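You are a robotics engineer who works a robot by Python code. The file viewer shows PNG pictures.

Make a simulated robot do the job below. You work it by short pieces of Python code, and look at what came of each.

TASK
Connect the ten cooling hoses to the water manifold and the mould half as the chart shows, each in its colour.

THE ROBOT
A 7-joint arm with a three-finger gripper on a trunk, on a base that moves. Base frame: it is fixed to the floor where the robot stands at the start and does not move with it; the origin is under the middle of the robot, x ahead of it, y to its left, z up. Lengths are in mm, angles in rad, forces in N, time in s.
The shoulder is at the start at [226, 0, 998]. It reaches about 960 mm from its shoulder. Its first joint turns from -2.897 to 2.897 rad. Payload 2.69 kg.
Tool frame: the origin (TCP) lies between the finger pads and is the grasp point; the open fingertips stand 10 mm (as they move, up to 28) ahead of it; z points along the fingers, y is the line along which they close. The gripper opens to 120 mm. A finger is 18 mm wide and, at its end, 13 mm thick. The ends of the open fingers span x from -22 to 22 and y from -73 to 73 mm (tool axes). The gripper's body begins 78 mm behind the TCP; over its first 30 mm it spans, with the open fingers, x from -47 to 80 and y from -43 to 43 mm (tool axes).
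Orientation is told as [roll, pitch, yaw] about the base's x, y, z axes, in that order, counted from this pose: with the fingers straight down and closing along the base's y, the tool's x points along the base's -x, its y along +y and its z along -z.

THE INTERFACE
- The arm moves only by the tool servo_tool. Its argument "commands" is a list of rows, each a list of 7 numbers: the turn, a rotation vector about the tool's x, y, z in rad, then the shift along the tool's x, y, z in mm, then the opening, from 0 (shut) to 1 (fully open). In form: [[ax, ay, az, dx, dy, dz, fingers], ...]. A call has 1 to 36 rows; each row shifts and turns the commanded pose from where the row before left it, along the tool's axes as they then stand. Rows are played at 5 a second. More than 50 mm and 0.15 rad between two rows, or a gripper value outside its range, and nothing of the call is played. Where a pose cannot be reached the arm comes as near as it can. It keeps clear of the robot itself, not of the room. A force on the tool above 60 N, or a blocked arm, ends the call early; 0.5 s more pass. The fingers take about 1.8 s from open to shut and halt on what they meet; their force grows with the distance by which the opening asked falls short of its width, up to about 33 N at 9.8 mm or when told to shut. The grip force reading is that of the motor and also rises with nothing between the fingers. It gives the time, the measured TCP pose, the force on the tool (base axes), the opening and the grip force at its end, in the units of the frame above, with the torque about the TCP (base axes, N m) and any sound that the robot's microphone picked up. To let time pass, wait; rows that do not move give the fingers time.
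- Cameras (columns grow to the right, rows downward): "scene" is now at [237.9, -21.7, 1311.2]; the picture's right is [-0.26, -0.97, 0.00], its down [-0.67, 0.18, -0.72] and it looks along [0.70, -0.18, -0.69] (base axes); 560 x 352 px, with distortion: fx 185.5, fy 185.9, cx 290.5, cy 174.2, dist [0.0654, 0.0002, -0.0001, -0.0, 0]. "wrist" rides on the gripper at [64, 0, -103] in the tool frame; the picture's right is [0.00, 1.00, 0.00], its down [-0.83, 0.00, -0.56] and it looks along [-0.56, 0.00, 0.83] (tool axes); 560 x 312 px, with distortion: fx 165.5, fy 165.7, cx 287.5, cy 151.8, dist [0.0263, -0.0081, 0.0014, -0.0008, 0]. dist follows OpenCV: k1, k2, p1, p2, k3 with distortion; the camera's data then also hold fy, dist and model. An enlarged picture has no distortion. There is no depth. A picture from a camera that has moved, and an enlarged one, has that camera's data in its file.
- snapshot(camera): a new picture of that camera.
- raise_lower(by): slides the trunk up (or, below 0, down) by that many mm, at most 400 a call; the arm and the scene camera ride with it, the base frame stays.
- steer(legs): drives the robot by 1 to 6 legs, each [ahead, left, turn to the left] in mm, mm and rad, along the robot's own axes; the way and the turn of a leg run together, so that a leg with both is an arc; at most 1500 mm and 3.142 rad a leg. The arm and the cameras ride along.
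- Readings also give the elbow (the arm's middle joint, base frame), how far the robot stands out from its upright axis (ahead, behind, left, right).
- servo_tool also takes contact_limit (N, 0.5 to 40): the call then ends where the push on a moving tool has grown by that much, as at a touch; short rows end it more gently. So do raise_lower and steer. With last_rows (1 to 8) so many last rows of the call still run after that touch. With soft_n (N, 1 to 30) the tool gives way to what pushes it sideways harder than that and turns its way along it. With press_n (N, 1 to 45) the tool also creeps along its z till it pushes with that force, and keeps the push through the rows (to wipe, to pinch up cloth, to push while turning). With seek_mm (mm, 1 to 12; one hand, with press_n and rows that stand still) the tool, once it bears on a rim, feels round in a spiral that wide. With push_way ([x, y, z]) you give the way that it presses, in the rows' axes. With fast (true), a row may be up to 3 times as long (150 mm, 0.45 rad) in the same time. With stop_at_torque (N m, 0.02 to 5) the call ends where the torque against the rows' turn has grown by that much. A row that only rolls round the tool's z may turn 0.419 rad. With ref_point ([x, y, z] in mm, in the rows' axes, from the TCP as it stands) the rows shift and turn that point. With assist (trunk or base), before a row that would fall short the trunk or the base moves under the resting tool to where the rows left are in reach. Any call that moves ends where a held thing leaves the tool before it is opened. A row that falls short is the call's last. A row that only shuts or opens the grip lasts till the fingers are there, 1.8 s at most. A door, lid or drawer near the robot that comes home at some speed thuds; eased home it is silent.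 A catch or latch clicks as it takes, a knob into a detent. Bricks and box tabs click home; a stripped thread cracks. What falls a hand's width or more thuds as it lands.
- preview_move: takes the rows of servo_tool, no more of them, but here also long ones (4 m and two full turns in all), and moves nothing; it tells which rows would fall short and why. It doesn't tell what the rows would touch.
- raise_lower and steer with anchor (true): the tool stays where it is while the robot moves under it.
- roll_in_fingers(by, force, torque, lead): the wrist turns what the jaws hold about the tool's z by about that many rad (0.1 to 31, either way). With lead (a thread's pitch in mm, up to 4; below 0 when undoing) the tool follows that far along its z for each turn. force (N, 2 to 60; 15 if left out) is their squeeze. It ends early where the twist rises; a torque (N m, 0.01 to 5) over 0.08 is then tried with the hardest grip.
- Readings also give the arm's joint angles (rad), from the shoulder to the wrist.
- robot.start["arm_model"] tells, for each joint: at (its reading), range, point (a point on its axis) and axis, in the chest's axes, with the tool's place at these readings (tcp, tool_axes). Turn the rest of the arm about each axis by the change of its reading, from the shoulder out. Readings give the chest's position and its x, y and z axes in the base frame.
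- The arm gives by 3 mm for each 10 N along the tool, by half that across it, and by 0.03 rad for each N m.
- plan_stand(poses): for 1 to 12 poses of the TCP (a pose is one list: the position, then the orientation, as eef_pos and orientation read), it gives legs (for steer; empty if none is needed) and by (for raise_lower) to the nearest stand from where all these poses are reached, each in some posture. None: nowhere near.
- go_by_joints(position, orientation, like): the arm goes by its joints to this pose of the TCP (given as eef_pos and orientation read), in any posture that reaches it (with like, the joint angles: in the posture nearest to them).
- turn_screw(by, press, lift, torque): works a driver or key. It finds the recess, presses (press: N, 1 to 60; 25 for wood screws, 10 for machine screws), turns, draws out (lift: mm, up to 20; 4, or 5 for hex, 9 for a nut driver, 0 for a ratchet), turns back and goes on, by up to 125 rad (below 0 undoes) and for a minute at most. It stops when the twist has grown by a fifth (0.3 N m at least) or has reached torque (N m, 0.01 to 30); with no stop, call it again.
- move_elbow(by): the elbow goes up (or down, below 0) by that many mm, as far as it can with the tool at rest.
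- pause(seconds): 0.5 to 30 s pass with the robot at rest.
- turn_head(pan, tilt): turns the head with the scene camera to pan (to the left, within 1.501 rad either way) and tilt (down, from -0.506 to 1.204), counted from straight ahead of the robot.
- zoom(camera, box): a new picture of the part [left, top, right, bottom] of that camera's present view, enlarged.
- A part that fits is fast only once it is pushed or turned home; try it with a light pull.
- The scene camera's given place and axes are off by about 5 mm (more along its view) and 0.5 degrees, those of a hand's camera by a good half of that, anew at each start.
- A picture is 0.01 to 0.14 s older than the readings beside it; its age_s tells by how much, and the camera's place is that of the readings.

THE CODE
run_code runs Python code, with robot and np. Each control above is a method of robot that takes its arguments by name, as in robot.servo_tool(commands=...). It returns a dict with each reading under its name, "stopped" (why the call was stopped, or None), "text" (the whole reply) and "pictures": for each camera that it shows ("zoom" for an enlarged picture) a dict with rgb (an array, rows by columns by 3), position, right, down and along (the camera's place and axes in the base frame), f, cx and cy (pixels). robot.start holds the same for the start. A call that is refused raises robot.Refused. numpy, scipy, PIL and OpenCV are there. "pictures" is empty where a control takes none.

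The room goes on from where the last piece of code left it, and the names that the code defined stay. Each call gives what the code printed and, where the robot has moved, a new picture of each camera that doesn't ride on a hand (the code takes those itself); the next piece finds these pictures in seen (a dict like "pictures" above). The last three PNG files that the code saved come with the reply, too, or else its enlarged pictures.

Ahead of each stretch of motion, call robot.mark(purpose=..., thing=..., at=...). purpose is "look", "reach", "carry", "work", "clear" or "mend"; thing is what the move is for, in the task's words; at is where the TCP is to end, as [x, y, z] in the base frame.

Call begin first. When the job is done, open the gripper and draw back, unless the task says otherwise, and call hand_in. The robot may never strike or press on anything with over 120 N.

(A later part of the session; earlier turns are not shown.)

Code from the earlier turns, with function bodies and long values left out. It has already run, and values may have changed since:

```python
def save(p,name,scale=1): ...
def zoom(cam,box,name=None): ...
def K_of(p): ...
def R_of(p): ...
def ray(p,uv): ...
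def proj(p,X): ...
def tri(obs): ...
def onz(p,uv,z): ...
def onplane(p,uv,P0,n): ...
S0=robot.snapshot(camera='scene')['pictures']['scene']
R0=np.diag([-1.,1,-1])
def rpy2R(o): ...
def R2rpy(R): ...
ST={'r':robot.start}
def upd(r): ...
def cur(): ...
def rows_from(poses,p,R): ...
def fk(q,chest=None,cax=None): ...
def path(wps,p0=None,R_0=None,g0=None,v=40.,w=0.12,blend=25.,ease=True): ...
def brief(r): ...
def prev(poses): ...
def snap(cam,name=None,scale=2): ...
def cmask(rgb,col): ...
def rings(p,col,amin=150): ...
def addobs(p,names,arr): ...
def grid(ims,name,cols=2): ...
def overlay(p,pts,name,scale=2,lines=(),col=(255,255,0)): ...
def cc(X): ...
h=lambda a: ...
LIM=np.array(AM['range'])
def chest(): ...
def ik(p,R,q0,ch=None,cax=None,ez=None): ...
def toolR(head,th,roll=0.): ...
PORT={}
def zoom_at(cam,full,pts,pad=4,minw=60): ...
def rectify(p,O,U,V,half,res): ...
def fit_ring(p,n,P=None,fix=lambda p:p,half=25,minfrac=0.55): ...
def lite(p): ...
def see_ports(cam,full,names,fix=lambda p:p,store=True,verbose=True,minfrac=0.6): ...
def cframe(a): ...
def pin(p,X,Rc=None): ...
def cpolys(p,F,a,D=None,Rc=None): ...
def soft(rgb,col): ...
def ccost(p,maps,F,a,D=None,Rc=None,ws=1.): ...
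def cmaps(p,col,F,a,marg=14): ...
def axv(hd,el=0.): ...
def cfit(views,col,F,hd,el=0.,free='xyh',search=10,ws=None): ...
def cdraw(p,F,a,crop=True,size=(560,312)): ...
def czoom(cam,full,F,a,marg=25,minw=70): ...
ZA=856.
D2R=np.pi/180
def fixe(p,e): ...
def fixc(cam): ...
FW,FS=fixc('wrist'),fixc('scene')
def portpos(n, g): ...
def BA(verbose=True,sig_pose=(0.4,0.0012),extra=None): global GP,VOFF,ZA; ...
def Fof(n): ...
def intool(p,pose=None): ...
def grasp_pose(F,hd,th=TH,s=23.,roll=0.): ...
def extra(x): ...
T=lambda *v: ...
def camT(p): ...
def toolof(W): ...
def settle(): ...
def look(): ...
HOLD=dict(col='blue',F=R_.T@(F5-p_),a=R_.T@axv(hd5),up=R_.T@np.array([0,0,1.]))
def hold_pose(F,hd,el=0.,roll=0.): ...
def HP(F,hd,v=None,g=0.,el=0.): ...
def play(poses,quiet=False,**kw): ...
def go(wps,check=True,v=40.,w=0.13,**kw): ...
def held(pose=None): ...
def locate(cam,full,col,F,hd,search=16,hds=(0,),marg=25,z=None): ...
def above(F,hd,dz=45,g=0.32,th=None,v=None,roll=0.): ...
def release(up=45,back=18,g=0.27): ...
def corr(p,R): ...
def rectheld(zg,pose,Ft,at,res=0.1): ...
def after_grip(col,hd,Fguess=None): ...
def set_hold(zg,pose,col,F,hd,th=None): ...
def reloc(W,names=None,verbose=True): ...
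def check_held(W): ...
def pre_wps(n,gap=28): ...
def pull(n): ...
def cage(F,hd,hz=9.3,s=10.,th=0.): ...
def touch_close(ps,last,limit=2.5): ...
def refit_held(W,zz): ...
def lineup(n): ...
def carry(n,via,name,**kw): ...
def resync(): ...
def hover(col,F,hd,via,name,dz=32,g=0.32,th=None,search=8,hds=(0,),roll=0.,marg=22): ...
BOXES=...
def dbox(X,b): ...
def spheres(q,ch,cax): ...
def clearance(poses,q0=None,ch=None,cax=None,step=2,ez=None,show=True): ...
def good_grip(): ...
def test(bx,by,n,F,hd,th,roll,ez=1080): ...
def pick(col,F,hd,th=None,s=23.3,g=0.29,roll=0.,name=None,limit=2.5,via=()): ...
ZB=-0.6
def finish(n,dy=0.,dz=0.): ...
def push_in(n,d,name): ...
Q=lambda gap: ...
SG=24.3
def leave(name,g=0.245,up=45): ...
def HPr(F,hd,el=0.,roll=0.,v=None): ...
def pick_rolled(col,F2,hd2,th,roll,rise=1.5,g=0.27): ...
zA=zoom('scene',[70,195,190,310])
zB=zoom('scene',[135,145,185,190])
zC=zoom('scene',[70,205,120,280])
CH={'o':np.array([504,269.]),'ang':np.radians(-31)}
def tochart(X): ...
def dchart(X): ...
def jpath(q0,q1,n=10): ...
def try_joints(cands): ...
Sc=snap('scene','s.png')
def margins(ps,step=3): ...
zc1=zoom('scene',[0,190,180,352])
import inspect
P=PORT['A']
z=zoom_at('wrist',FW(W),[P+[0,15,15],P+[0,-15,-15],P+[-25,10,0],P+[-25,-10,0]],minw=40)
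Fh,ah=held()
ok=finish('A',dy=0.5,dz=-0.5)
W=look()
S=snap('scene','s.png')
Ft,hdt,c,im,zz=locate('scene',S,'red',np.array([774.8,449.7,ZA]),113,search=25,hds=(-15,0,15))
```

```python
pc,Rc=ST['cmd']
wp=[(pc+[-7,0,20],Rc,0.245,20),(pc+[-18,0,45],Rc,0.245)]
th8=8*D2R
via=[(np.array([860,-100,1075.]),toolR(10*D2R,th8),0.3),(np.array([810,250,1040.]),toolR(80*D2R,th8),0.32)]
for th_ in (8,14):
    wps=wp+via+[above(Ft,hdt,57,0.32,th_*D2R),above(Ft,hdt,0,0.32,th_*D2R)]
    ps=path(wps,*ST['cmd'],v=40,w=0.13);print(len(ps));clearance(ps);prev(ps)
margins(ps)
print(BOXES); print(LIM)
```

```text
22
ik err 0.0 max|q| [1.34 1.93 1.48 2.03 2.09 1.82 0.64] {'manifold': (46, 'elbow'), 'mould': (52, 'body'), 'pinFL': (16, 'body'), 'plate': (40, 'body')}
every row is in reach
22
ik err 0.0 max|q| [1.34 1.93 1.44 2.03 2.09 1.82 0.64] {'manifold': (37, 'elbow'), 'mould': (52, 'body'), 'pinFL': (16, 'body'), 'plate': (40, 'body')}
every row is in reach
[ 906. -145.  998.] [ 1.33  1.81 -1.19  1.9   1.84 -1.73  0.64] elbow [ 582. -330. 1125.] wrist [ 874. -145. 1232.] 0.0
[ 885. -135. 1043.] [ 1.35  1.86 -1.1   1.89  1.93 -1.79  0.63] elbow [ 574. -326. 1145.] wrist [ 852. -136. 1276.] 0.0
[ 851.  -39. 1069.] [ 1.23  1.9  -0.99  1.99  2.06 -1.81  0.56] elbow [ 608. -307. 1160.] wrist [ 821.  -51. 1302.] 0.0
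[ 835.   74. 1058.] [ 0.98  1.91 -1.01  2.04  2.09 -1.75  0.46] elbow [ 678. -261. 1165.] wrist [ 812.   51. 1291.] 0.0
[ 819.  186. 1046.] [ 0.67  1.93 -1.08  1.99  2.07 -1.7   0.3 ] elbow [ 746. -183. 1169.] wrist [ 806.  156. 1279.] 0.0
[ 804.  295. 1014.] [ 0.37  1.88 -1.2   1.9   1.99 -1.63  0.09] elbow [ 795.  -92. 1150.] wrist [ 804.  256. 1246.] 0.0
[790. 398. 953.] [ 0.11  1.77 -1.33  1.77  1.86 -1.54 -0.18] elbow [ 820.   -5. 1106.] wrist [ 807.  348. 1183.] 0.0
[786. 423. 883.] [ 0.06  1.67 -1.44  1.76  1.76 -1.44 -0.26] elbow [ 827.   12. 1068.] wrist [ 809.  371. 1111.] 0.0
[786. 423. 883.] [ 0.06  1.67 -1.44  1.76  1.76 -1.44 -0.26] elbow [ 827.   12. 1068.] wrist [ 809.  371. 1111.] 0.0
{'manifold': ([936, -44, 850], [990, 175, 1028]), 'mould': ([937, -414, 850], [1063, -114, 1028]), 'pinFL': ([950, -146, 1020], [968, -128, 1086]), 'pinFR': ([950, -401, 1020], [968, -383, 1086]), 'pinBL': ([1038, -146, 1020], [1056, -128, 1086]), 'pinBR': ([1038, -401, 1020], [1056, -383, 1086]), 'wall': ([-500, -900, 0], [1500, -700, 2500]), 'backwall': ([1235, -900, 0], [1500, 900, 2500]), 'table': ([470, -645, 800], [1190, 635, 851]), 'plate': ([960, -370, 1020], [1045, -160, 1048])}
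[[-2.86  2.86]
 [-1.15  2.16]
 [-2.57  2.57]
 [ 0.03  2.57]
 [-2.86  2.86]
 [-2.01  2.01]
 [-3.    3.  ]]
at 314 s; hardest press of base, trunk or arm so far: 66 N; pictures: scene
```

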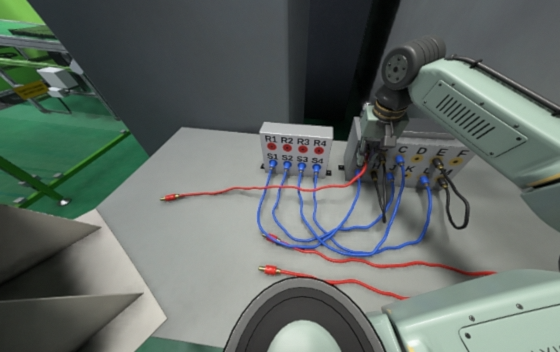

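```python
wp=leave('red hose at port A')
robot.mark(purpose='reach',thing='free coupling of the red hose from A',at=list(map(float,above(Ft,hdt,0,th=th8)[0])))
r=go(wp+via+[above(Ft,hdt,100,0.32,th8)])
print(r['elbow'],r['joint angles'])
ps=path([above(Ft,hdt,0,0.32,th8)],*ST['cmd'],v=20);clearance(ps);margins(ps)
```

```text
time_s=318.9 | eef_pos=[786.6, 424.8, 982.8] | orientation=[-0.002, -0.136, 1.973] | wrist_force=[0.7, 1.3, -0.5] | torque=[-0.01, 0.01, -0.01] | gripper_width=37.7 | grasp_force=0.0 | joint angles=[-0.026, 1.859, -1.354, 1.607, 1.908, -1.635, -0.271] | elbow=[807.8, 41.6, 1136.4]
   > joints allow a turn about the tool's z of: [3.316, -2.793]
   > hardest press of base, trunk or arm so far: 66 N
   > stops so far: 1
[807.8, 41.6, 1136.4] [-0.026, 1.859, -1.354, 1.607, 1.908, -1.635, -0.271]
ik err 0.0 max|q| [0.02 1.85 1.48 1.72 1.9  1.62 0.27] {'manifold': (47, 'elbow')}
[785. 426. 974.] [-0.02  1.85 -1.36  1.63  1.9  -1.62 -0.27] elbow [ 811.   42. 1130.] wrist [ 798.  396. 1207.] 0.0
[785. 426. 909.] [-0.    1.77 -1.45  1.7   1.82 -1.53 -0.25] elbow [ 820.   37. 1100.] wrist [ 798.  396. 1142.] 0.0
[785. 426. 881.] [-0.    1.73 -1.48  1.72  1.78 -1.5  -0.24] elbow [ 823.   36. 1086.] wrist [ 798.  396. 1114.] 0.0
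at 319 s; hardest press of base, trunk or arm so far: 66 N; pictures: scene
```

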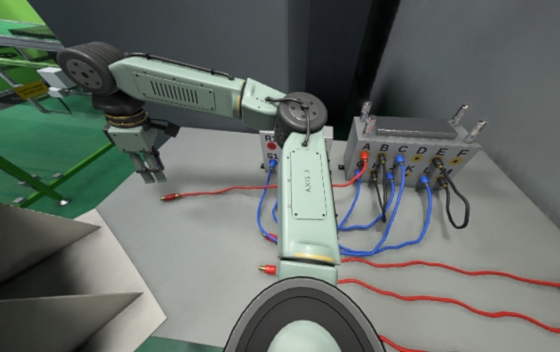

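```python
F2,hd2,c=hover('red',Ft,hdt,[],'free coupling of the red hose from A',th=th8)
assert c<-200 and np.linalg.norm(F2[:2]-Ft[:2])<12
F5,hd5,im=pick('red',F2,hd2,th=th8,s=SG);grid([im],'z2.png');print(good_grip())
```

```text
time_s=320.2 | eef_pos=[785.7, 425.7, 913.1] | orientation=[-0.002, -0.136, 1.973] | wrist_force=[0.6, 0.5, 0.6] | torque=[0.01, 0.04, 0.01] | gripper_width=37.7 | grasp_force=0.1 | joint angles=[-0.009, 1.784, -1.449, 1.688, 1.829, -1.532, -0.25] | elbow=[819.3, 38.3, 1107.2]
   > joints allow a turn about the tool's z of: [3.316, -2.793]
   > hardest press of base, trunk or arm so far: 66 N
   > stops so far: 1
pose-cmd [ 0.93 -0.64 -0.56] eef-cmd [ 0.49 -0.02 -0.15]
seen [773.92 449.14 859.85] 113.5 -766
time_s=323.9 | eef_pos=[784.9, 426.7, 881.3] | orientation=[-0.001, -0.134, 1.981] | wrist_force=[0.5, -0.9, -0.6] | torque=[0.01, -0.05, 0.05] | gripper_width=19.4 | grasp_force=32.8 | joint angles=[-0.007, 1.733, -1.485, 1.714, 1.777, -1.501, -0.246] | elbow=[821.6, 39.2, 1085.0]
   > mean force: [-0.13, 0.06, 0.13]
   > joints allow a turn about the tool's z of: [3.316, -2.618]
   > a touch in row 9; it went on from row 13
   > hardest press of base, trunk or arm so far: 66 N
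   > stops so far: 1
held F [774.88 450.63 859.2 ] hd 112.3 cost -779 | tool F [-23.42  -0.08  24.27] a [-990.69  -21.34  134.42] s 23.6 zg 21.1 | free fit [-24.75  -0.04  26.6 ] TCP z 880.1 cmd z 880.7
True
at 324 s; hardest press of base, trunk or arm so far: 66 N; pictures: scene, w.png, z1.png, z2.png
```

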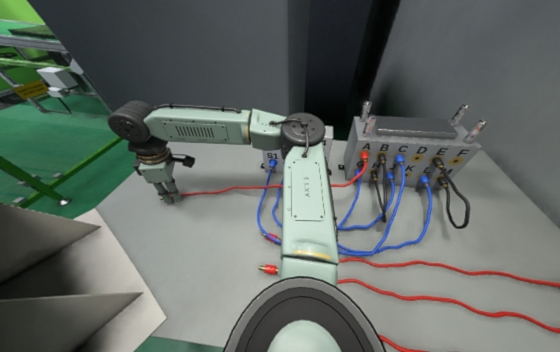

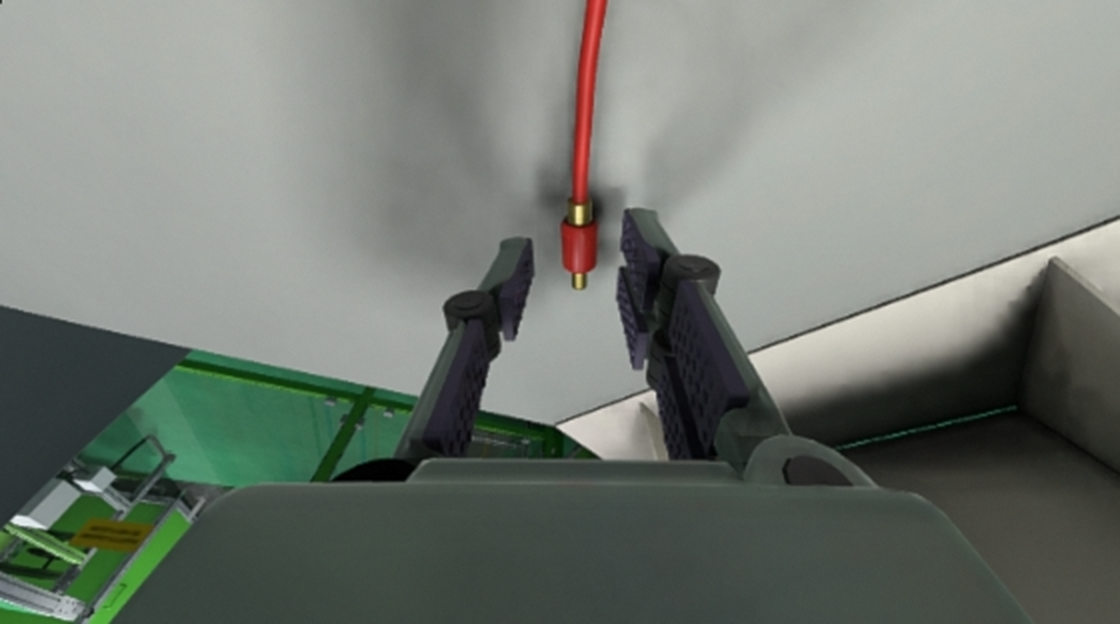

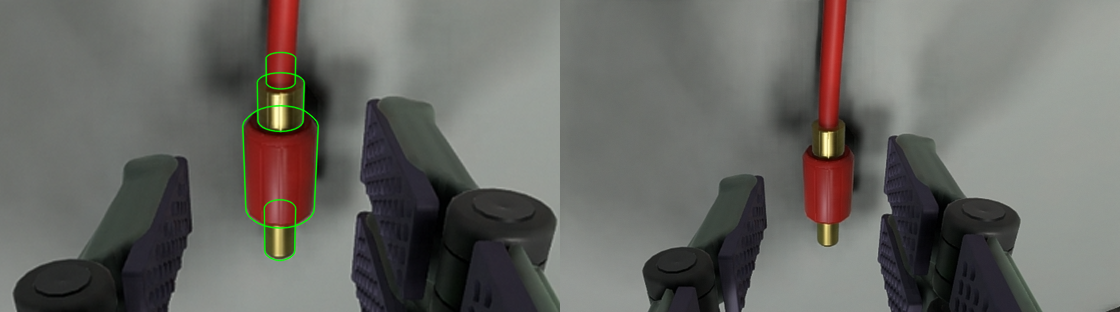

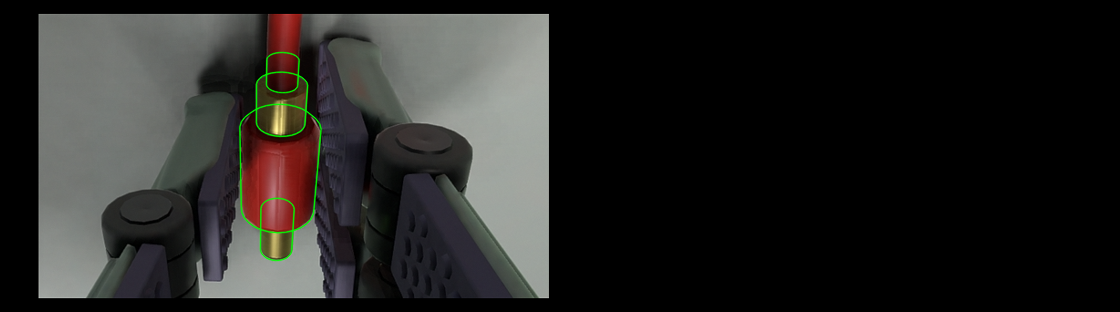

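```python
via=[HP(F5+[0,0,30],hd5,20),HP([760,370,950],85),HP([770,250,985],40),HP([830,160,980],8)]
ps=path(via+pre_wps('R1'),*ST['cmd'],v=40,w=0.13);clearance(ps);margins(ps)
d=carry('R1',via,'red hose from A')
```

```text
ik err 0.0 max|q| [0.81 2.08 1.47 2.18 2.08 1.55 1.29] {'manifold': (49, 'elbow')}
[785. 425. 887.] [-0.    1.74 -1.47  1.72  1.79 -1.51 -0.25] elbow [ 822.   36. 1089.] wrist [ 798.  395. 1120.] 0.0
[773. 388. 938.] [ 0.09  1.83 -1.39  1.83  1.86 -1.54  0.01] elbow [ 816.    1. 1123.] wrist [ 778.  357. 1171.] 0.0
[757. 324. 977.] [ 0.28  1.93 -1.28  2.    1.96 -1.54  0.43] elbow [ 798.  -62. 1161.] wrist [ 750.  293. 1210.] 0.0
[753. 268. 995.] [ 0.46  2.01 -1.2   2.12  2.03 -1.53  0.78] elbow [ 770. -115. 1188.] wrist [ 734.  243. 1228.] 0.0
[ 764.  213. 1005.] [ 0.65  2.06 -1.15  2.18  2.08 -1.54  1.07] elbow [ 736. -164. 1206.] wrist [ 737.  196. 1238.] 0.0
[ 807.  160. 1001.] [ 0.8   2.08 -1.19  2.16  2.07 -1.53  1.27] elbow [ 706. -200. 1213.] wrist [ 776.  155. 1234.] 0.0
[877. 140. 998.] [ 0.78  2.07 -1.31  1.99  2.01 -1.55  1.26] elbow [ 713. -196. 1207.] wrist [ 845.  140. 1231.] 0.0
[882. 140. 998.] [ 0.78  2.07 -1.31  1.97  2.   -1.55  1.25] elbow [ 715. -195. 1206.] wrist [ 850.  140. 1231.] 0.0
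time_s=328.2 | eef_pos=[882.3, 140.8, 999.0] | orientation=[-0.004, -0.134, 0.024] | wrist_force=[0.3, 0.3, -0.7] | torque=[0.01, 0.03, -0.04] | gripper_width=18.6 | grasp_force=33.0 | joint angles=[0.726, 1.927, -1.236, 1.967, 1.902, -1.689, 1.297] | elbow=[737.8, -196.1, 1157.2]
   > joints allow a turn about the tool's z of: [1.745, -4.363]
   > hardest press of base, trunk or arm so far: 66 N
   > stops so far: 1
reloc ['S2', 'S3', 'S4', 'R1', 'R3', 'R4'] shift [-1.42  0.97  1.2 ] rot [0.11 0.59 0.81] cost 3.3
R1 tip to port [12.66 -0.15  0.05] axis [999.99   3.63  -2.38] pose-cmd [-0.61  0.05  0.05]
in-hand change: along 0.2 side 0.3 yaw 1.3 deg, tip side 1.0 -630
at 328 s; hardest press of base, trunk or arm so far: 66 N; pictures: scene, w.png, z1.png
```

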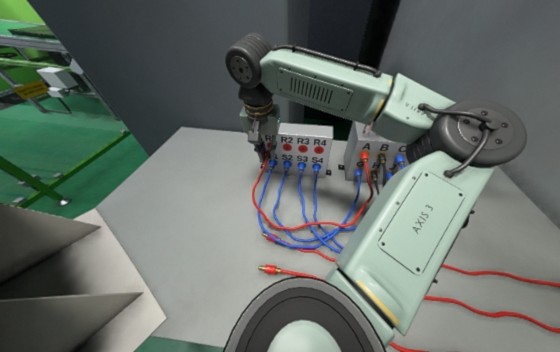

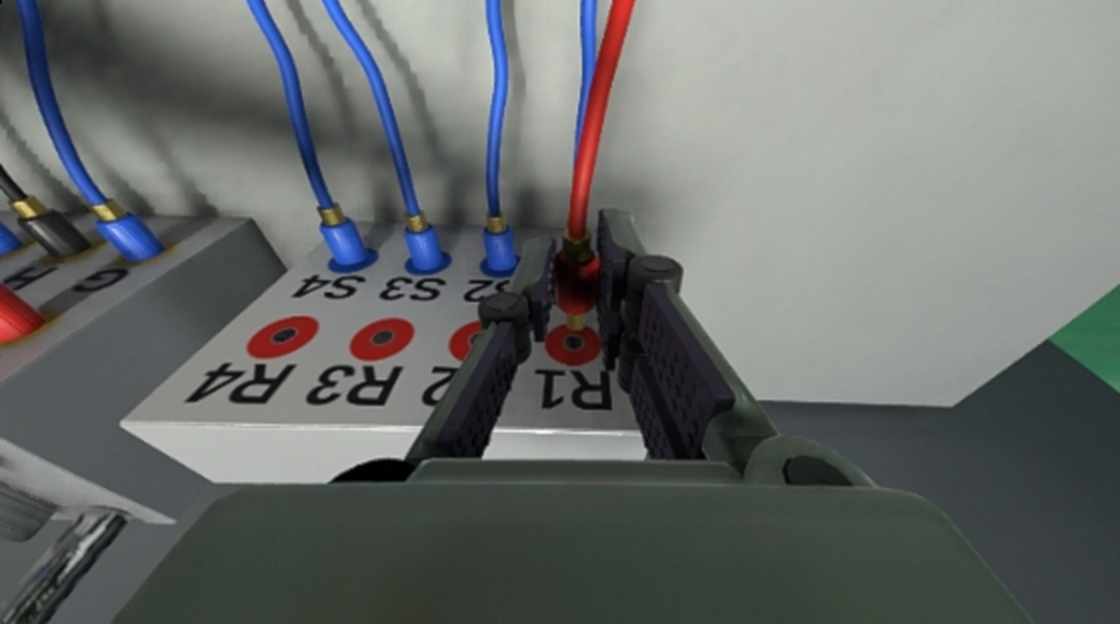

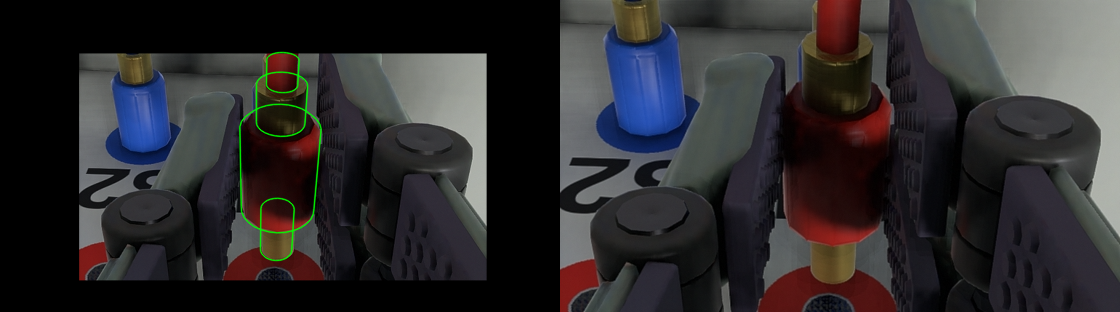

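```python
print(ST['refit']); print(ZB)
W=look();reloc(W);Fh,ah=held();P=PORT['R1']
z=zoom_at('wrist',FW(W),[P+[0,15,15],P+[0,-15,-15],P+[-35,10,0],P+[-35,-10,0]],minw=40);zf=FW(z)
p_,R_=toolof(W);Fr=p_+R_@HOLD['F'];ar=R_@HOLD['a']
im=np.array(z['rgb']).copy()
import cv2
for t in (0,16):
    for s_ in(-1,1):
        uv=proj(zf,[Fr+t*ar+s_*4*np.cross([0,0,1],ar)]).reshape(2);cv2.circle(im,(int(round(uv[0])),int(round(uv[1]))),1,(0,255,0),-1)
from PIL import Image
Image.fromarray(im).resize((1120,624),Image.LANCZOS).save('z1.png')
```

```text
(array([-23.62,   0.59,  24.3 ]), array([-0.99,  0.  ,  0.13]))
-0.6
reloc ['S2', 'S3', 'S4', 'R1', 'R3', 'R4'] shift [-1.42  0.96  1.2 ] rot [0.13 0.6  0.82] cost 3.3
at 328 s; hardest press of base, trunk or arm so far: 66 N; pictures: z1.png
```

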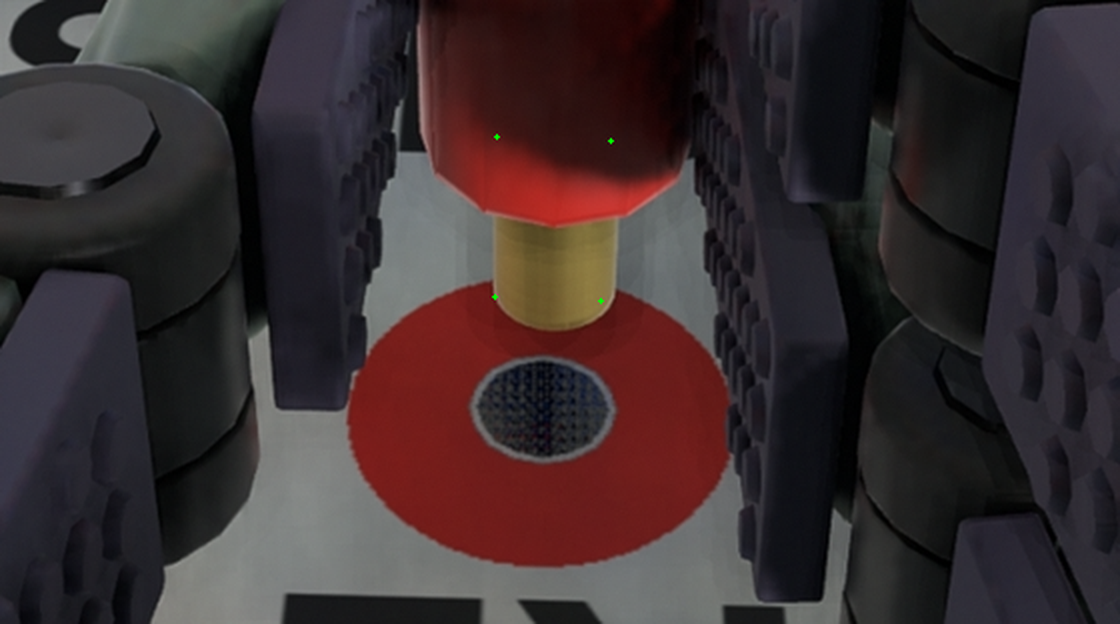

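```python
HOLD['F']=HOLD['F']+[0,0.35,0];HOLD['a']=HOLD['a']+[0,0.01,0]
ok=push_in('R1',d+[0,-0.5,0],'red hose from A');print(ok)
W=look();save(W,'w.png',2)
```

```text
time_s=331.6 | eef_pos=[911.9, 140.3, 997.1] | orientation=[-0.008, -0.114, 0.032] | wrist_force=[-17.2, -2.5, -3.5] | torque=[-0.05, 0.43, 0.0] | gripper_width=19.4 | grasp_force=33.0 | joint angles=[0.684, 1.925, -1.279, 1.855, 1.888, -1.7, 1.213] | elbow=[747.7, -183.0, 1155.7]
   > joints allow a turn about the tool's z of: [1.745, -4.189]
   > heard: snap
   > hardest press of base, trunk or arm so far: 66 N
   > stops so far: 1
pull force [8.39, 2.42, -3.86] gap [-0.68 -0.25  1.16] []
True
at 333 s; hardest press of base, trunk or arm so far: 66 N; pictures: scene, w.png
```

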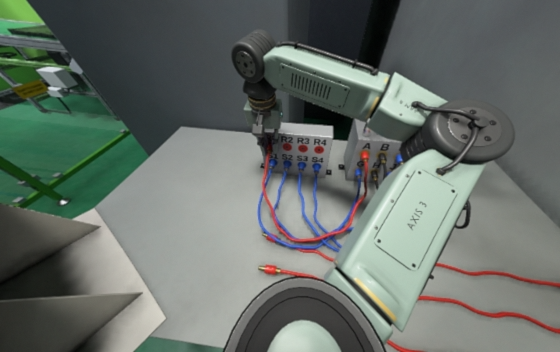

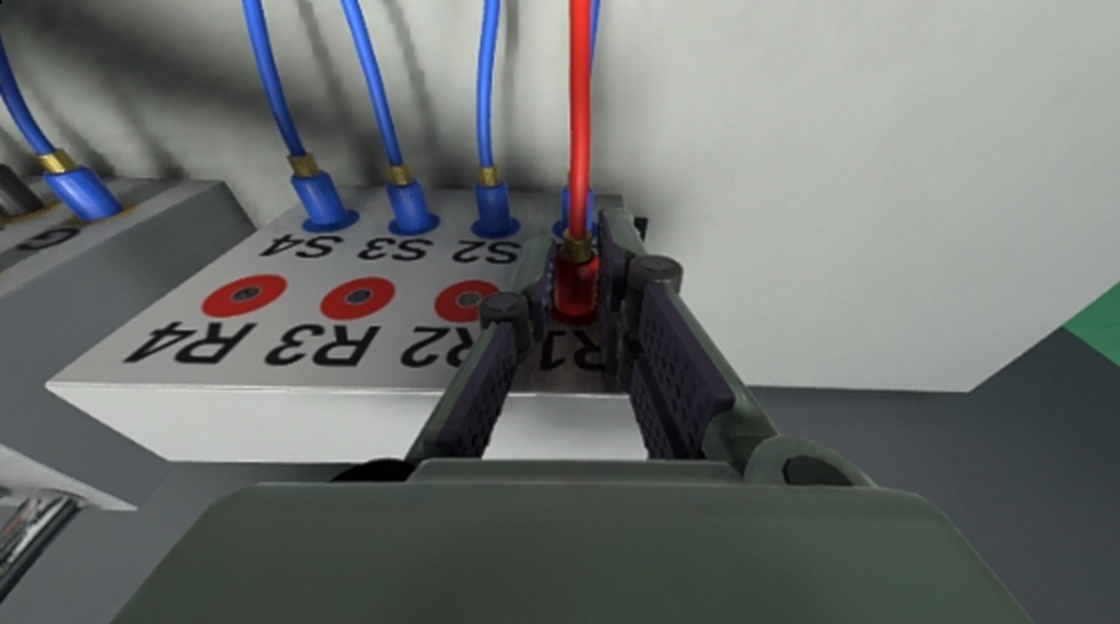

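```python
S=snap('scene','s.png')
z1=zoom_at('scene',FS(S),[[620,200,860],[800,200,860],[620,-50,860],[800,-50,860]],minw=40)
z2=zoom_at('scene',FS(S),[[660,140,860],[730,140,860],[660,50,860],[730,50,860]],minw=40)
grid([z1['rgb'],z2['rgb']],'z1.png')
save(robot.start['pictures']['scene'],'s0.png',2)
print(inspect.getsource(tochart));print(CH);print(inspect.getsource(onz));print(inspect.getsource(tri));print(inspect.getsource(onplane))
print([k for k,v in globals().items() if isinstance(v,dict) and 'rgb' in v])
```

```text
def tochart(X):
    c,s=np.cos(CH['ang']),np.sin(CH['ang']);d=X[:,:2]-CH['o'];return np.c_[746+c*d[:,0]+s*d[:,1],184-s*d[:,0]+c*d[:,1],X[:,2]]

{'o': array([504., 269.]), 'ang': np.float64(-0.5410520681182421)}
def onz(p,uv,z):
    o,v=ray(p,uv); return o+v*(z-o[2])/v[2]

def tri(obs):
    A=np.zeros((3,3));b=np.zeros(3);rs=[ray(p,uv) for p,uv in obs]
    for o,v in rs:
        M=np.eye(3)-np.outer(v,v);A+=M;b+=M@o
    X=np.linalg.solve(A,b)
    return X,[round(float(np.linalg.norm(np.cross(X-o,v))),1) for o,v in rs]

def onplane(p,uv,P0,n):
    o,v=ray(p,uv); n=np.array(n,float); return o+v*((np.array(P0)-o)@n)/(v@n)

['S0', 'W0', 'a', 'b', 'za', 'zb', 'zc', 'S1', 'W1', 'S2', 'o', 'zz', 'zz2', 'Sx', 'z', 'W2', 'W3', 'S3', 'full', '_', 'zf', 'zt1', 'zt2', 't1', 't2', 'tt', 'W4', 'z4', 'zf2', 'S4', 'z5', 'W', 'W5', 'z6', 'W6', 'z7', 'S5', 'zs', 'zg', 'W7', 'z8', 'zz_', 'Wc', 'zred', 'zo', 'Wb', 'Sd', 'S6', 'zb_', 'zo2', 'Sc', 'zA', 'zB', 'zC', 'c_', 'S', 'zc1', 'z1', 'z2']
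at 333 s; hardest press of base, trunk or arm so far: 66 N; pictures: s.png, z1.png, s0.png
```

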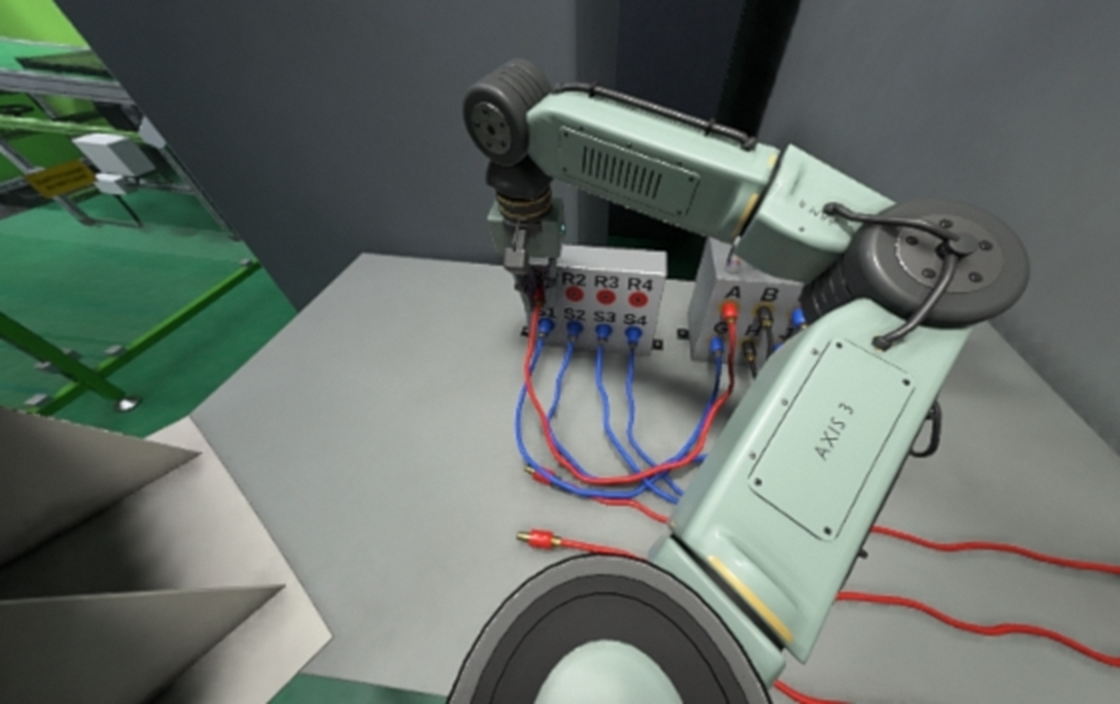

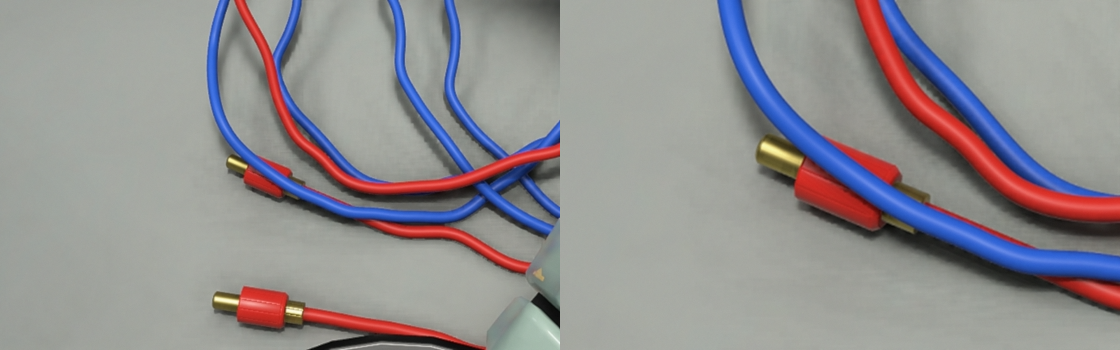

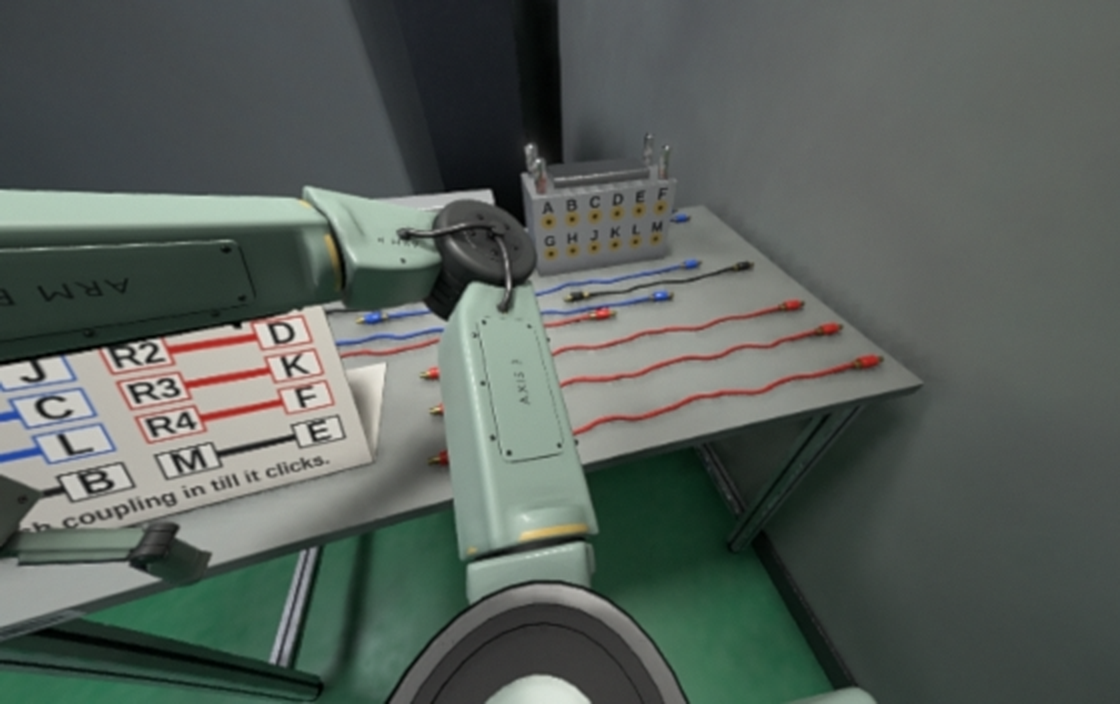

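```python
zr=zoom('scene',[0,190,200,352]);zr['cam']='scene';save(zr,'z1.png',2)
for k in ('Sc','zA','zB','zC','zc1'):
    print(k,globals()[k]['position'],globals()[k]['along'],globals()[k]['rgb'].shape)
save(Sc,'s0.png',2)
grid([zA['rgb'],zB['rgb'],zC['rgb'],zc1['rgb']],'z2.png')
```

```text
Sc [ 471.7   30.9 1331.9] [ 0.61  0.26 -0.75] (352, 560, 3)
zA [ 471.7   30.9 1333.8] [ 0.61  0.26 -0.75] (350, 560, 3)
zB [ 471.7   30.9 1333.8] [ 0.61  0.26 -0.75] (350, 560, 3)
zC [ 471.7   30.9 1333.8] [ 0.61  0.26 -0.75] (350, 560, 3)
zc1 [ 479.8   11.8 1337.6] [ 0.69  0.11 -0.72] (350, 560, 3)
at 333 s; hardest press of base, trunk or arm so far: 66 N; pictures: z1.png, s0.png, z2.png
```

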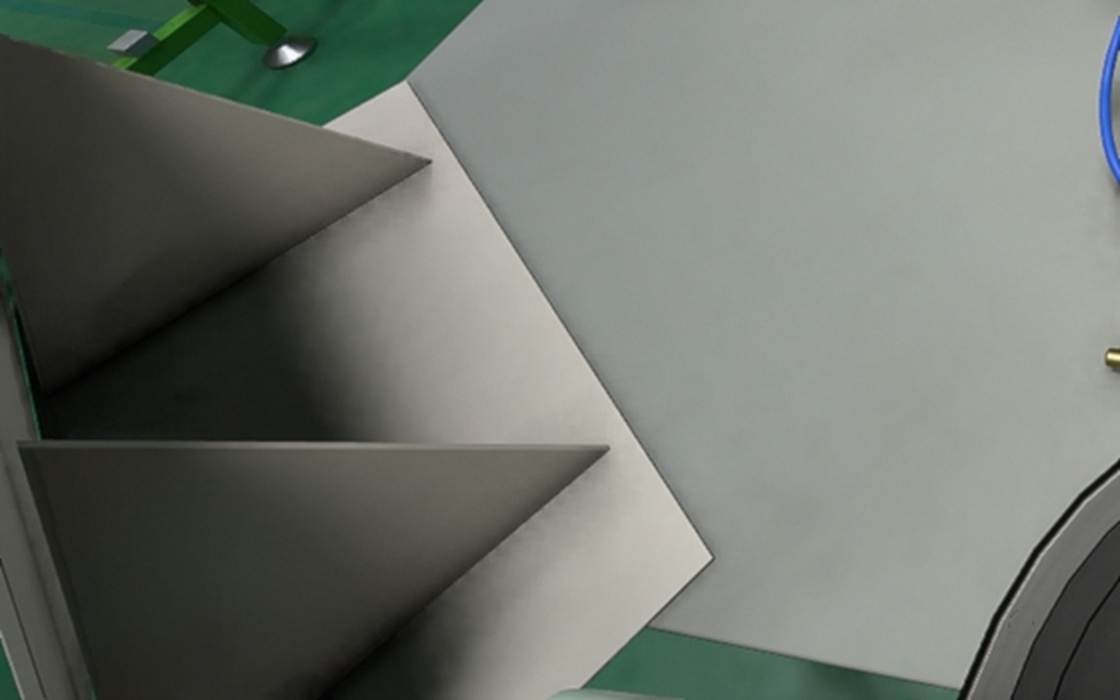

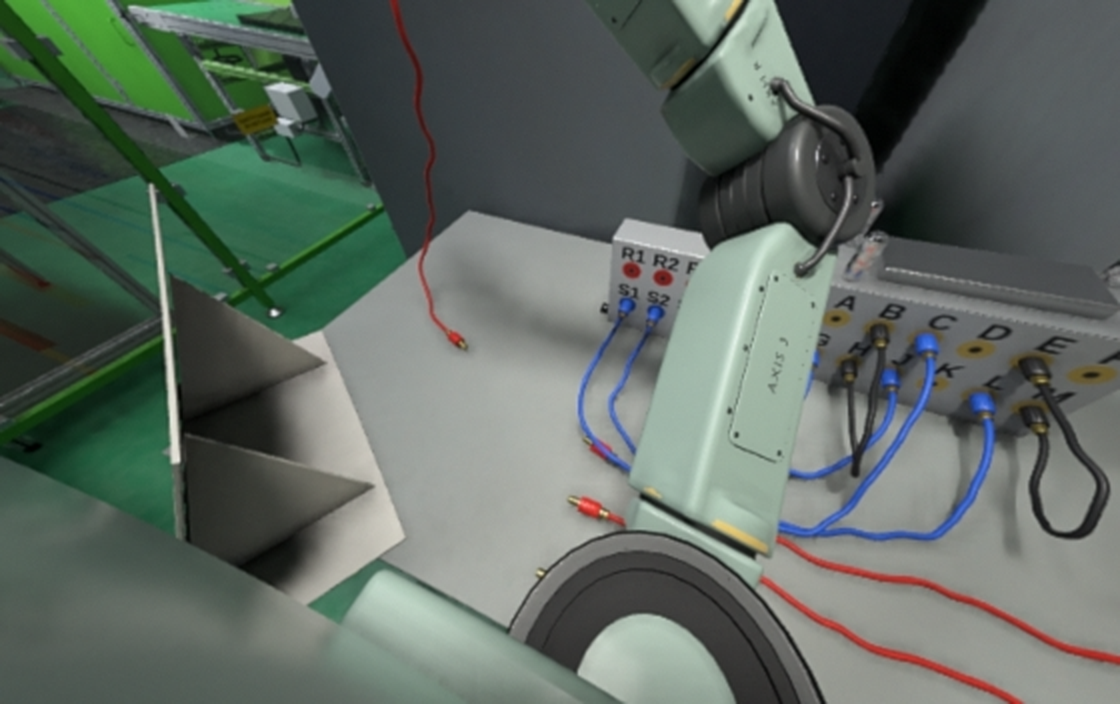

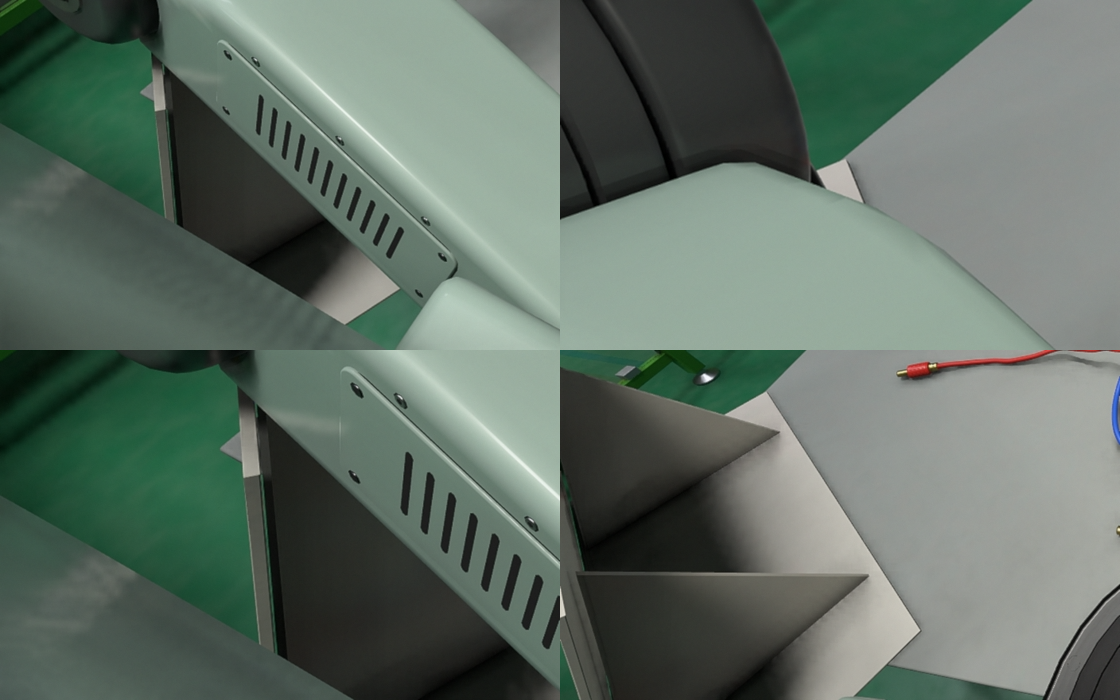

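```python
zf=FS(zr)
A_=onz(zf,h((713,558)),852);B_=onz(zf,h((409,81)),852);T1=onz(zf,h((609,448)),852);T2=onz(zf,h((431,161)),852)
print(A_,B_,np.linalg.norm(B_-A_),np.degrees(np.arctan2(*(B_-A_)[[1,0]]))-90)
CH['o']=A_[:2].copy();CH['ang']=np.arctan2(*(B_-A_)[[1,0]])-np.pi/2
print(tochart(np.array([T1,T2])))
ex=np.array([np.cos(CH['ang']),np.sin(CH['ang']),0]);ey=np.array([-ex[1],ex[0],0])
top=onplane(zf,h((20,444)),T1,ey);print('rib top',top,tochart(np.array([top])))
print('rib2 edge',tochart(np.array([onplane(zf,h((2,36)),T2,ey),onplane(zf,h((48,398)),T2,ey)])))
print('rib1 foot',tochart(np.array([onz(zf,h((340,682)),852)])))
print(R0,chest(),ST['r']['joint angles'])
# original pose from the start picture
S0f=FS(robot.start['pictures']['scene']) if 'cam' in robot.start['pictures']['scene'] else FS(S0)
print(onz(S0f,h((386,363)),852),onz(S0f,h((374,459)),853))
```

```text
[504.14 269.74 852.  ] [720.84 629.48 852.  ] 419.966409252755 -31.06452170284188
[[735.17 268.52 852.  ]
 [734.34 522.46 852.  ]]
rib top [ 487.38  378.5  1056.39] [[ 675.52  268.52 1056.39]]
rib2 edge [[ 680.15  522.46 1037.02]
 [ 557.86  522.46  849.53]]
rib1 foot [[622.36 266.13 852.  ]]
[[-1.  0.  0.]
 [ 0.  1.  0.]
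 [ 0.  0. -1.]] (array([ 368.9,   -1.6, 1023.9]), array([[ 1.,  0., -0.],
       [-0.,  1., -0.],
       [ 0.,  0.,  1.]])) [0.7, 1.923, -1.267, 1.885, 1.871, -1.686, 1.232]
[747.38 185.   852.  ] [560.24 181.31 853.  ]
at 333 s; hardest press of base, trunk or arm so far: 66 N; pictures: none, as the robot has not moved
```

```python
CH0=dict(o=CH['o'].copy(),ang=float(CH['ang']));CH1=dict(o=np.array([747.,185.]),ang=0.)
def fromchart(p,C):
    c,s=np.cos(C['ang']),np.sin(C['ang']);d=np.array(p[:2],float)-[746,184];return np.array([C['o'][0]+c*d[0]-s*d[1],C['o'][1]+s*d[0]+c*d[1],p[2]])
dA=CH1['ang']-CH0['ang'];R2=np.array([[np.cos(dA),-np.sin(dA)],[np.sin(dA),np.cos(dA)]])
pole=np.linalg.solve(np.eye(2)-R2,CH1['o']-R2@CH0['o']);print('pole',pole)
def chart_at(t):
    a=dA*t;Rr=np.array([[np.cos(a),-np.sin(a)],[np.sin(a),np.cos(a)]]);return dict(o=pole+Rr@(CH0['o']-pole),ang=CH0['ang']+a)
def ribpose(C,back=0,phi=45,flip=False,g=0.35,G=(700,268.5,925)):
    R=toolR(C['ang']+np.pi,(90-phi)*D2R) if flip else toolR(C['ang'],-(90-phi)*D2R)
    return fromchart(G,C)-back*R[:,2],R,g
pc,Rc=ST['cmd'];wp=[(pc+[-7,0,20],Rc,0.245,20),(pc+[-18,0,45],Rc,0.245)]
for flip in (False,):
  for phi in (35,45):
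    via=[(np.array([800,200,1060.]),toolR(-8*D2R,-15*D2R),0.3)]
    ps=path(wp+via+[ribpose(CH0,110,phi,flip),ribpose(CH0,0,phi,flip)],*ST['cmd'],v=40,w=0.13)
    print(flip,phi);q=clearance(ps)
    ps2=[ribpose(chart_at(t),0,phi,flip) for t in np.linspace(0,1,9)][1:]
    margins(ps+ps2,2);prev(ps+ps2)
```

```text
pole [778.02 664.28]
False 35
ik err 0.0 max|q| [0.71 2.01 1.56 2.36 2.65 1.79 2.18] {'manifold': (53, 'body'), 'pinFL': (68, 'elbow'), 'chart': (50, 'cam')}
[ 906.  139. 1000.] [ 0.7   1.93 -1.26  1.9   1.88 -1.69  1.25] elbow [ 745. -191. 1160.] wrist [ 874.  139. 1233.] 0.0
[ 897.  139. 1021.] [ 0.71  1.96 -1.22  1.88  1.92 -1.72  1.25] elbow [ 741. -189. 1171.] wrist [ 866.  139. 1255.] 0.0
[ 856.  162. 1049.] [ 0.65  2.   -1.19  1.83  2.11 -1.79  1.37] elbow [ 745. -169. 1186.] wrist [ 859.  160. 1284.] 0.0
[ 800.  199. 1056.] [ 0.56  2.01 -1.21  1.79  2.35 -1.79  1.56] elbow [ 758. -145. 1188.] wrist [ 858.  189. 1284.] 0.0
[ 734.  237. 1038.] [ 0.55  1.96 -1.23  1.9   2.52 -1.62  1.77] elbow [ 768. -144. 1170.] wrist [ 836.  203. 1247.] 0.0
[ 666.  275. 1015.] [ 0.54  1.88 -1.27  2.06  2.62 -1.37  1.94] elbow [ 778. -146. 1143.] wrist [ 804.  211. 1195.] 0.0
[599. 312. 991.] [ 0.51  1.8  -1.35  2.22  2.65 -1.06  2.06] elbow [ 791. -140. 1113.] wrist [ 760.  220. 1136.] 0.0
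[540. 347. 951.] [ 0.38  1.8  -1.47  2.33  2.57 -0.79  2.14] elbow [ 807.  -99. 1109.] wrist [ 705.  248. 1086.] 0.0
[508. 366. 925.] [ 0.28  1.83 -1.56  2.36  2.51 -0.65  2.18] elbow [ 814.  -62. 1115.] wrist [ 674.  266. 1060.] 0.0
[551. 332. 925.] [ 0.36  1.73 -1.53  2.27  2.56 -0.93  1.99] elbow [ 814.  -95. 1082.] wrist [ 728.  256. 1060.] 0.0
[598. 305. 925.] [ 0.4   1.68 -1.53  2.14  2.6  -1.2   1.82] elbow [ 812. -108. 1064.] wrist [ 784.  253. 1060.] 0.0
[648. 284. 925.] [ 0.39  1.66 -1.53  1.98  2.62 -1.44  1.67] elbow [ 815. -103. 1055.] wrist [ 839.  258. 1060.] 0.0
[701. 270. 925.] [ 0.33  1.65 -1.54  1.79  2.61 -1.67  1.52] elbow [ 820.  -84. 1052.] wrist [ 894.  270. 1060.] 0.0
[701. 270. 925.] [ 0.33  1.65 -1.54  1.79  2.61 -1.67  1.52] elbow [ 820.  -84. 1052.] wrist [ 894.  270. 1060.] 0.0
every row is in reach
False 45
ik err 0.0 max|q| [0.71 2.01 1.52 2.35 2.63 1.79 2.29] {'manifold': (53, 'body'), 'chart': (28, 'cam')}
[ 906.  139. 1000.] [ 0.7   1.93 -1.26  1.9   1.89 -1.69  1.25] elbow [ 745. -191. 1160.] wrist [ 874.  139. 1233.] 0.0
[ 897.  139. 1022.] [ 0.71  1.96 -1.22  1.88  1.93 -1.72  1.25] elbow [ 741. -189. 1171.] wrist [ 866.  139. 1255.] 0.0
[ 854.  163. 1049.] [ 0.64  2.   -1.19  1.82  2.12 -1.79  1.37] elbow [ 746. -168. 1186.] wrist [ 859.  161. 1284.] 0.0
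[ 797.  201. 1056.] [ 0.56  2.01 -1.21  1.79  2.36 -1.79  1.58] elbow [ 758. -144. 1189.] wrist [ 856.  191. 1284.] 0.0
[ 729.  240. 1042.] [ 0.54  1.99 -1.22  1.91  2.5  -1.62  1.8 ] elbow [ 764. -140. 1182.] wrist [ 822.  209. 1256.] 0.0
[ 659.  279. 1024.] [ 0.52  1.96 -1.24  2.06  2.6  -1.38  1.99] elbow [ 771. -134. 1172.] wrist [ 778.  224. 1220.] 0.0
[ 591.  317. 1005.] [ 0.47  1.94 -1.28  2.21  2.63 -1.09  2.16] elbow [ 780. -120. 1164.] wrist [ 729.  238. 1178.] 0.0
[536. 349. 957.] [ 0.34  1.97 -1.42  2.32  2.56 -0.82  2.25] elbow [ 792.  -77. 1168.] wrist [ 679.  263. 1124.] 0.0
[508. 366. 925.] [ 0.23  1.99 -1.52  2.35  2.49 -0.68  2.29] elbow [ 796.  -41. 1173.] wrist [ 651.  280. 1091.] 0.0
[551. 332. 925.] [ 0.33  1.88 -1.5   2.29  2.53 -0.93  2.08] elbow [ 804.  -78. 1136.] wrist [ 704.  266. 1091.] 0.0
[598. 305. 925.] [ 0.38  1.81 -1.5   2.18  2.55 -1.17  1.88] elbow [ 806.  -98. 1112.] wrist [ 759.  260. 1091.] 0.0
[648. 284. 925.] [ 0.38  1.77 -1.51  2.03  2.56 -1.39  1.7 ] elbow [ 809. -100. 1098.] wrist [ 813.  261. 1091.] 0.0
[701. 270. 925.] [ 0.35  1.75 -1.53  1.86  2.54 -1.6   1.53] elbow [ 814.  -88. 1089.] wrist [ 867.  270. 1091.] 0.0
[701. 270. 925.] [ 0.35  1.75 -1.53  1.86  2.54 -1.6   1.53] elbow [ 814.  -88. 1089.] wrist [ 867.  270. 1091.] 0.0
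every row is in reach
at 333 s; hardest press of base, trunk or arm so far: 66 N; pictures: scene
```

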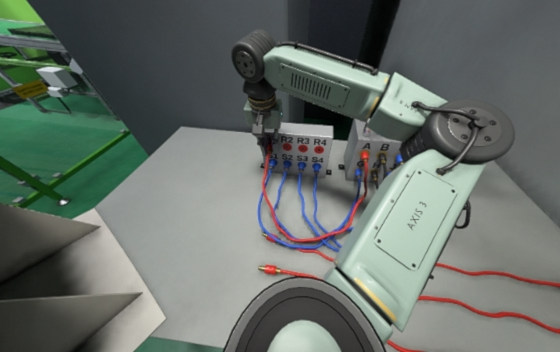

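```python
wp=leave('red hose at port R1')
PHI=40
robot.mark(purpose='mend',thing='chart stand: reach for its rib',at=list(map(float,ribpose(CH0,0,PHI)[0])))
via=[(np.array([800,200,1060.]),toolR(-8*D2R,-15*D2R),0.3)]
r=go(wp+via+[ribpose(CH0,150,PHI),ribpose(CH0,85,PHI)+(25,)])
W=look();save(W,'w.png',2);print(ST['pose'][0]-ST['cmd'][0])
ps=path([ribpose(CH0,0,PHI)],*ST['cmd'],v=20);clearance(ps);margins(ps)
```

```text
time_s=336.9 | eef_pos=[565.0, 333.2, 981.5] | orientation=[-0.002, 0.871, -0.54] | wrist_force=[0.0, -0.7, -0.6] | torque=[-0.01, 0.02, 0.01] | gripper_width=41.7 | grasp_force=0.1 | joint angles=[0.396, 1.698, -1.314, 2.285, 2.438, -1.023, 2.316] | elbow=[810.0, -107.2, 1084.7]
   > joints allow a turn about the tool's z of: [1.047, -5.76]
   > hardest press of base, trunk or arm so far: 66 N
   > stops so far: 1
[ 0.05 -0.69  0.61]
ik err 0.0 max|q| [0.39 1.73 1.49 2.36 2.43 1.   2.42] {'manifold': (52, 'elbow'), 'mould': (59, 'elbow'), 'pinFL': (63, 'elbow'), 'chart': (39, 'cam')}
[560. 335. 976.] [ 0.39  1.7  -1.33  2.29  2.43 -1.    2.32] elbow [ 809. -105. 1084.] wrist [ 715.  242. 1127.] 0.0
[523. 357. 939.] [ 0.29  1.72 -1.44  2.35  2.32 -0.84  2.39] elbow [ 817.  -70. 1087.] wrist [ 678.  264. 1091.] 0.0
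[508. 366. 925.] [ 0.25  1.73 -1.49  2.36  2.28 -0.78  2.42] elbow [ 819.  -53. 1090.] wrist [ 663.  273. 1076.] 0.0
at 337 s; hardest press of base, trunk or arm so far: 66 N; pictures: scene, w.png
```

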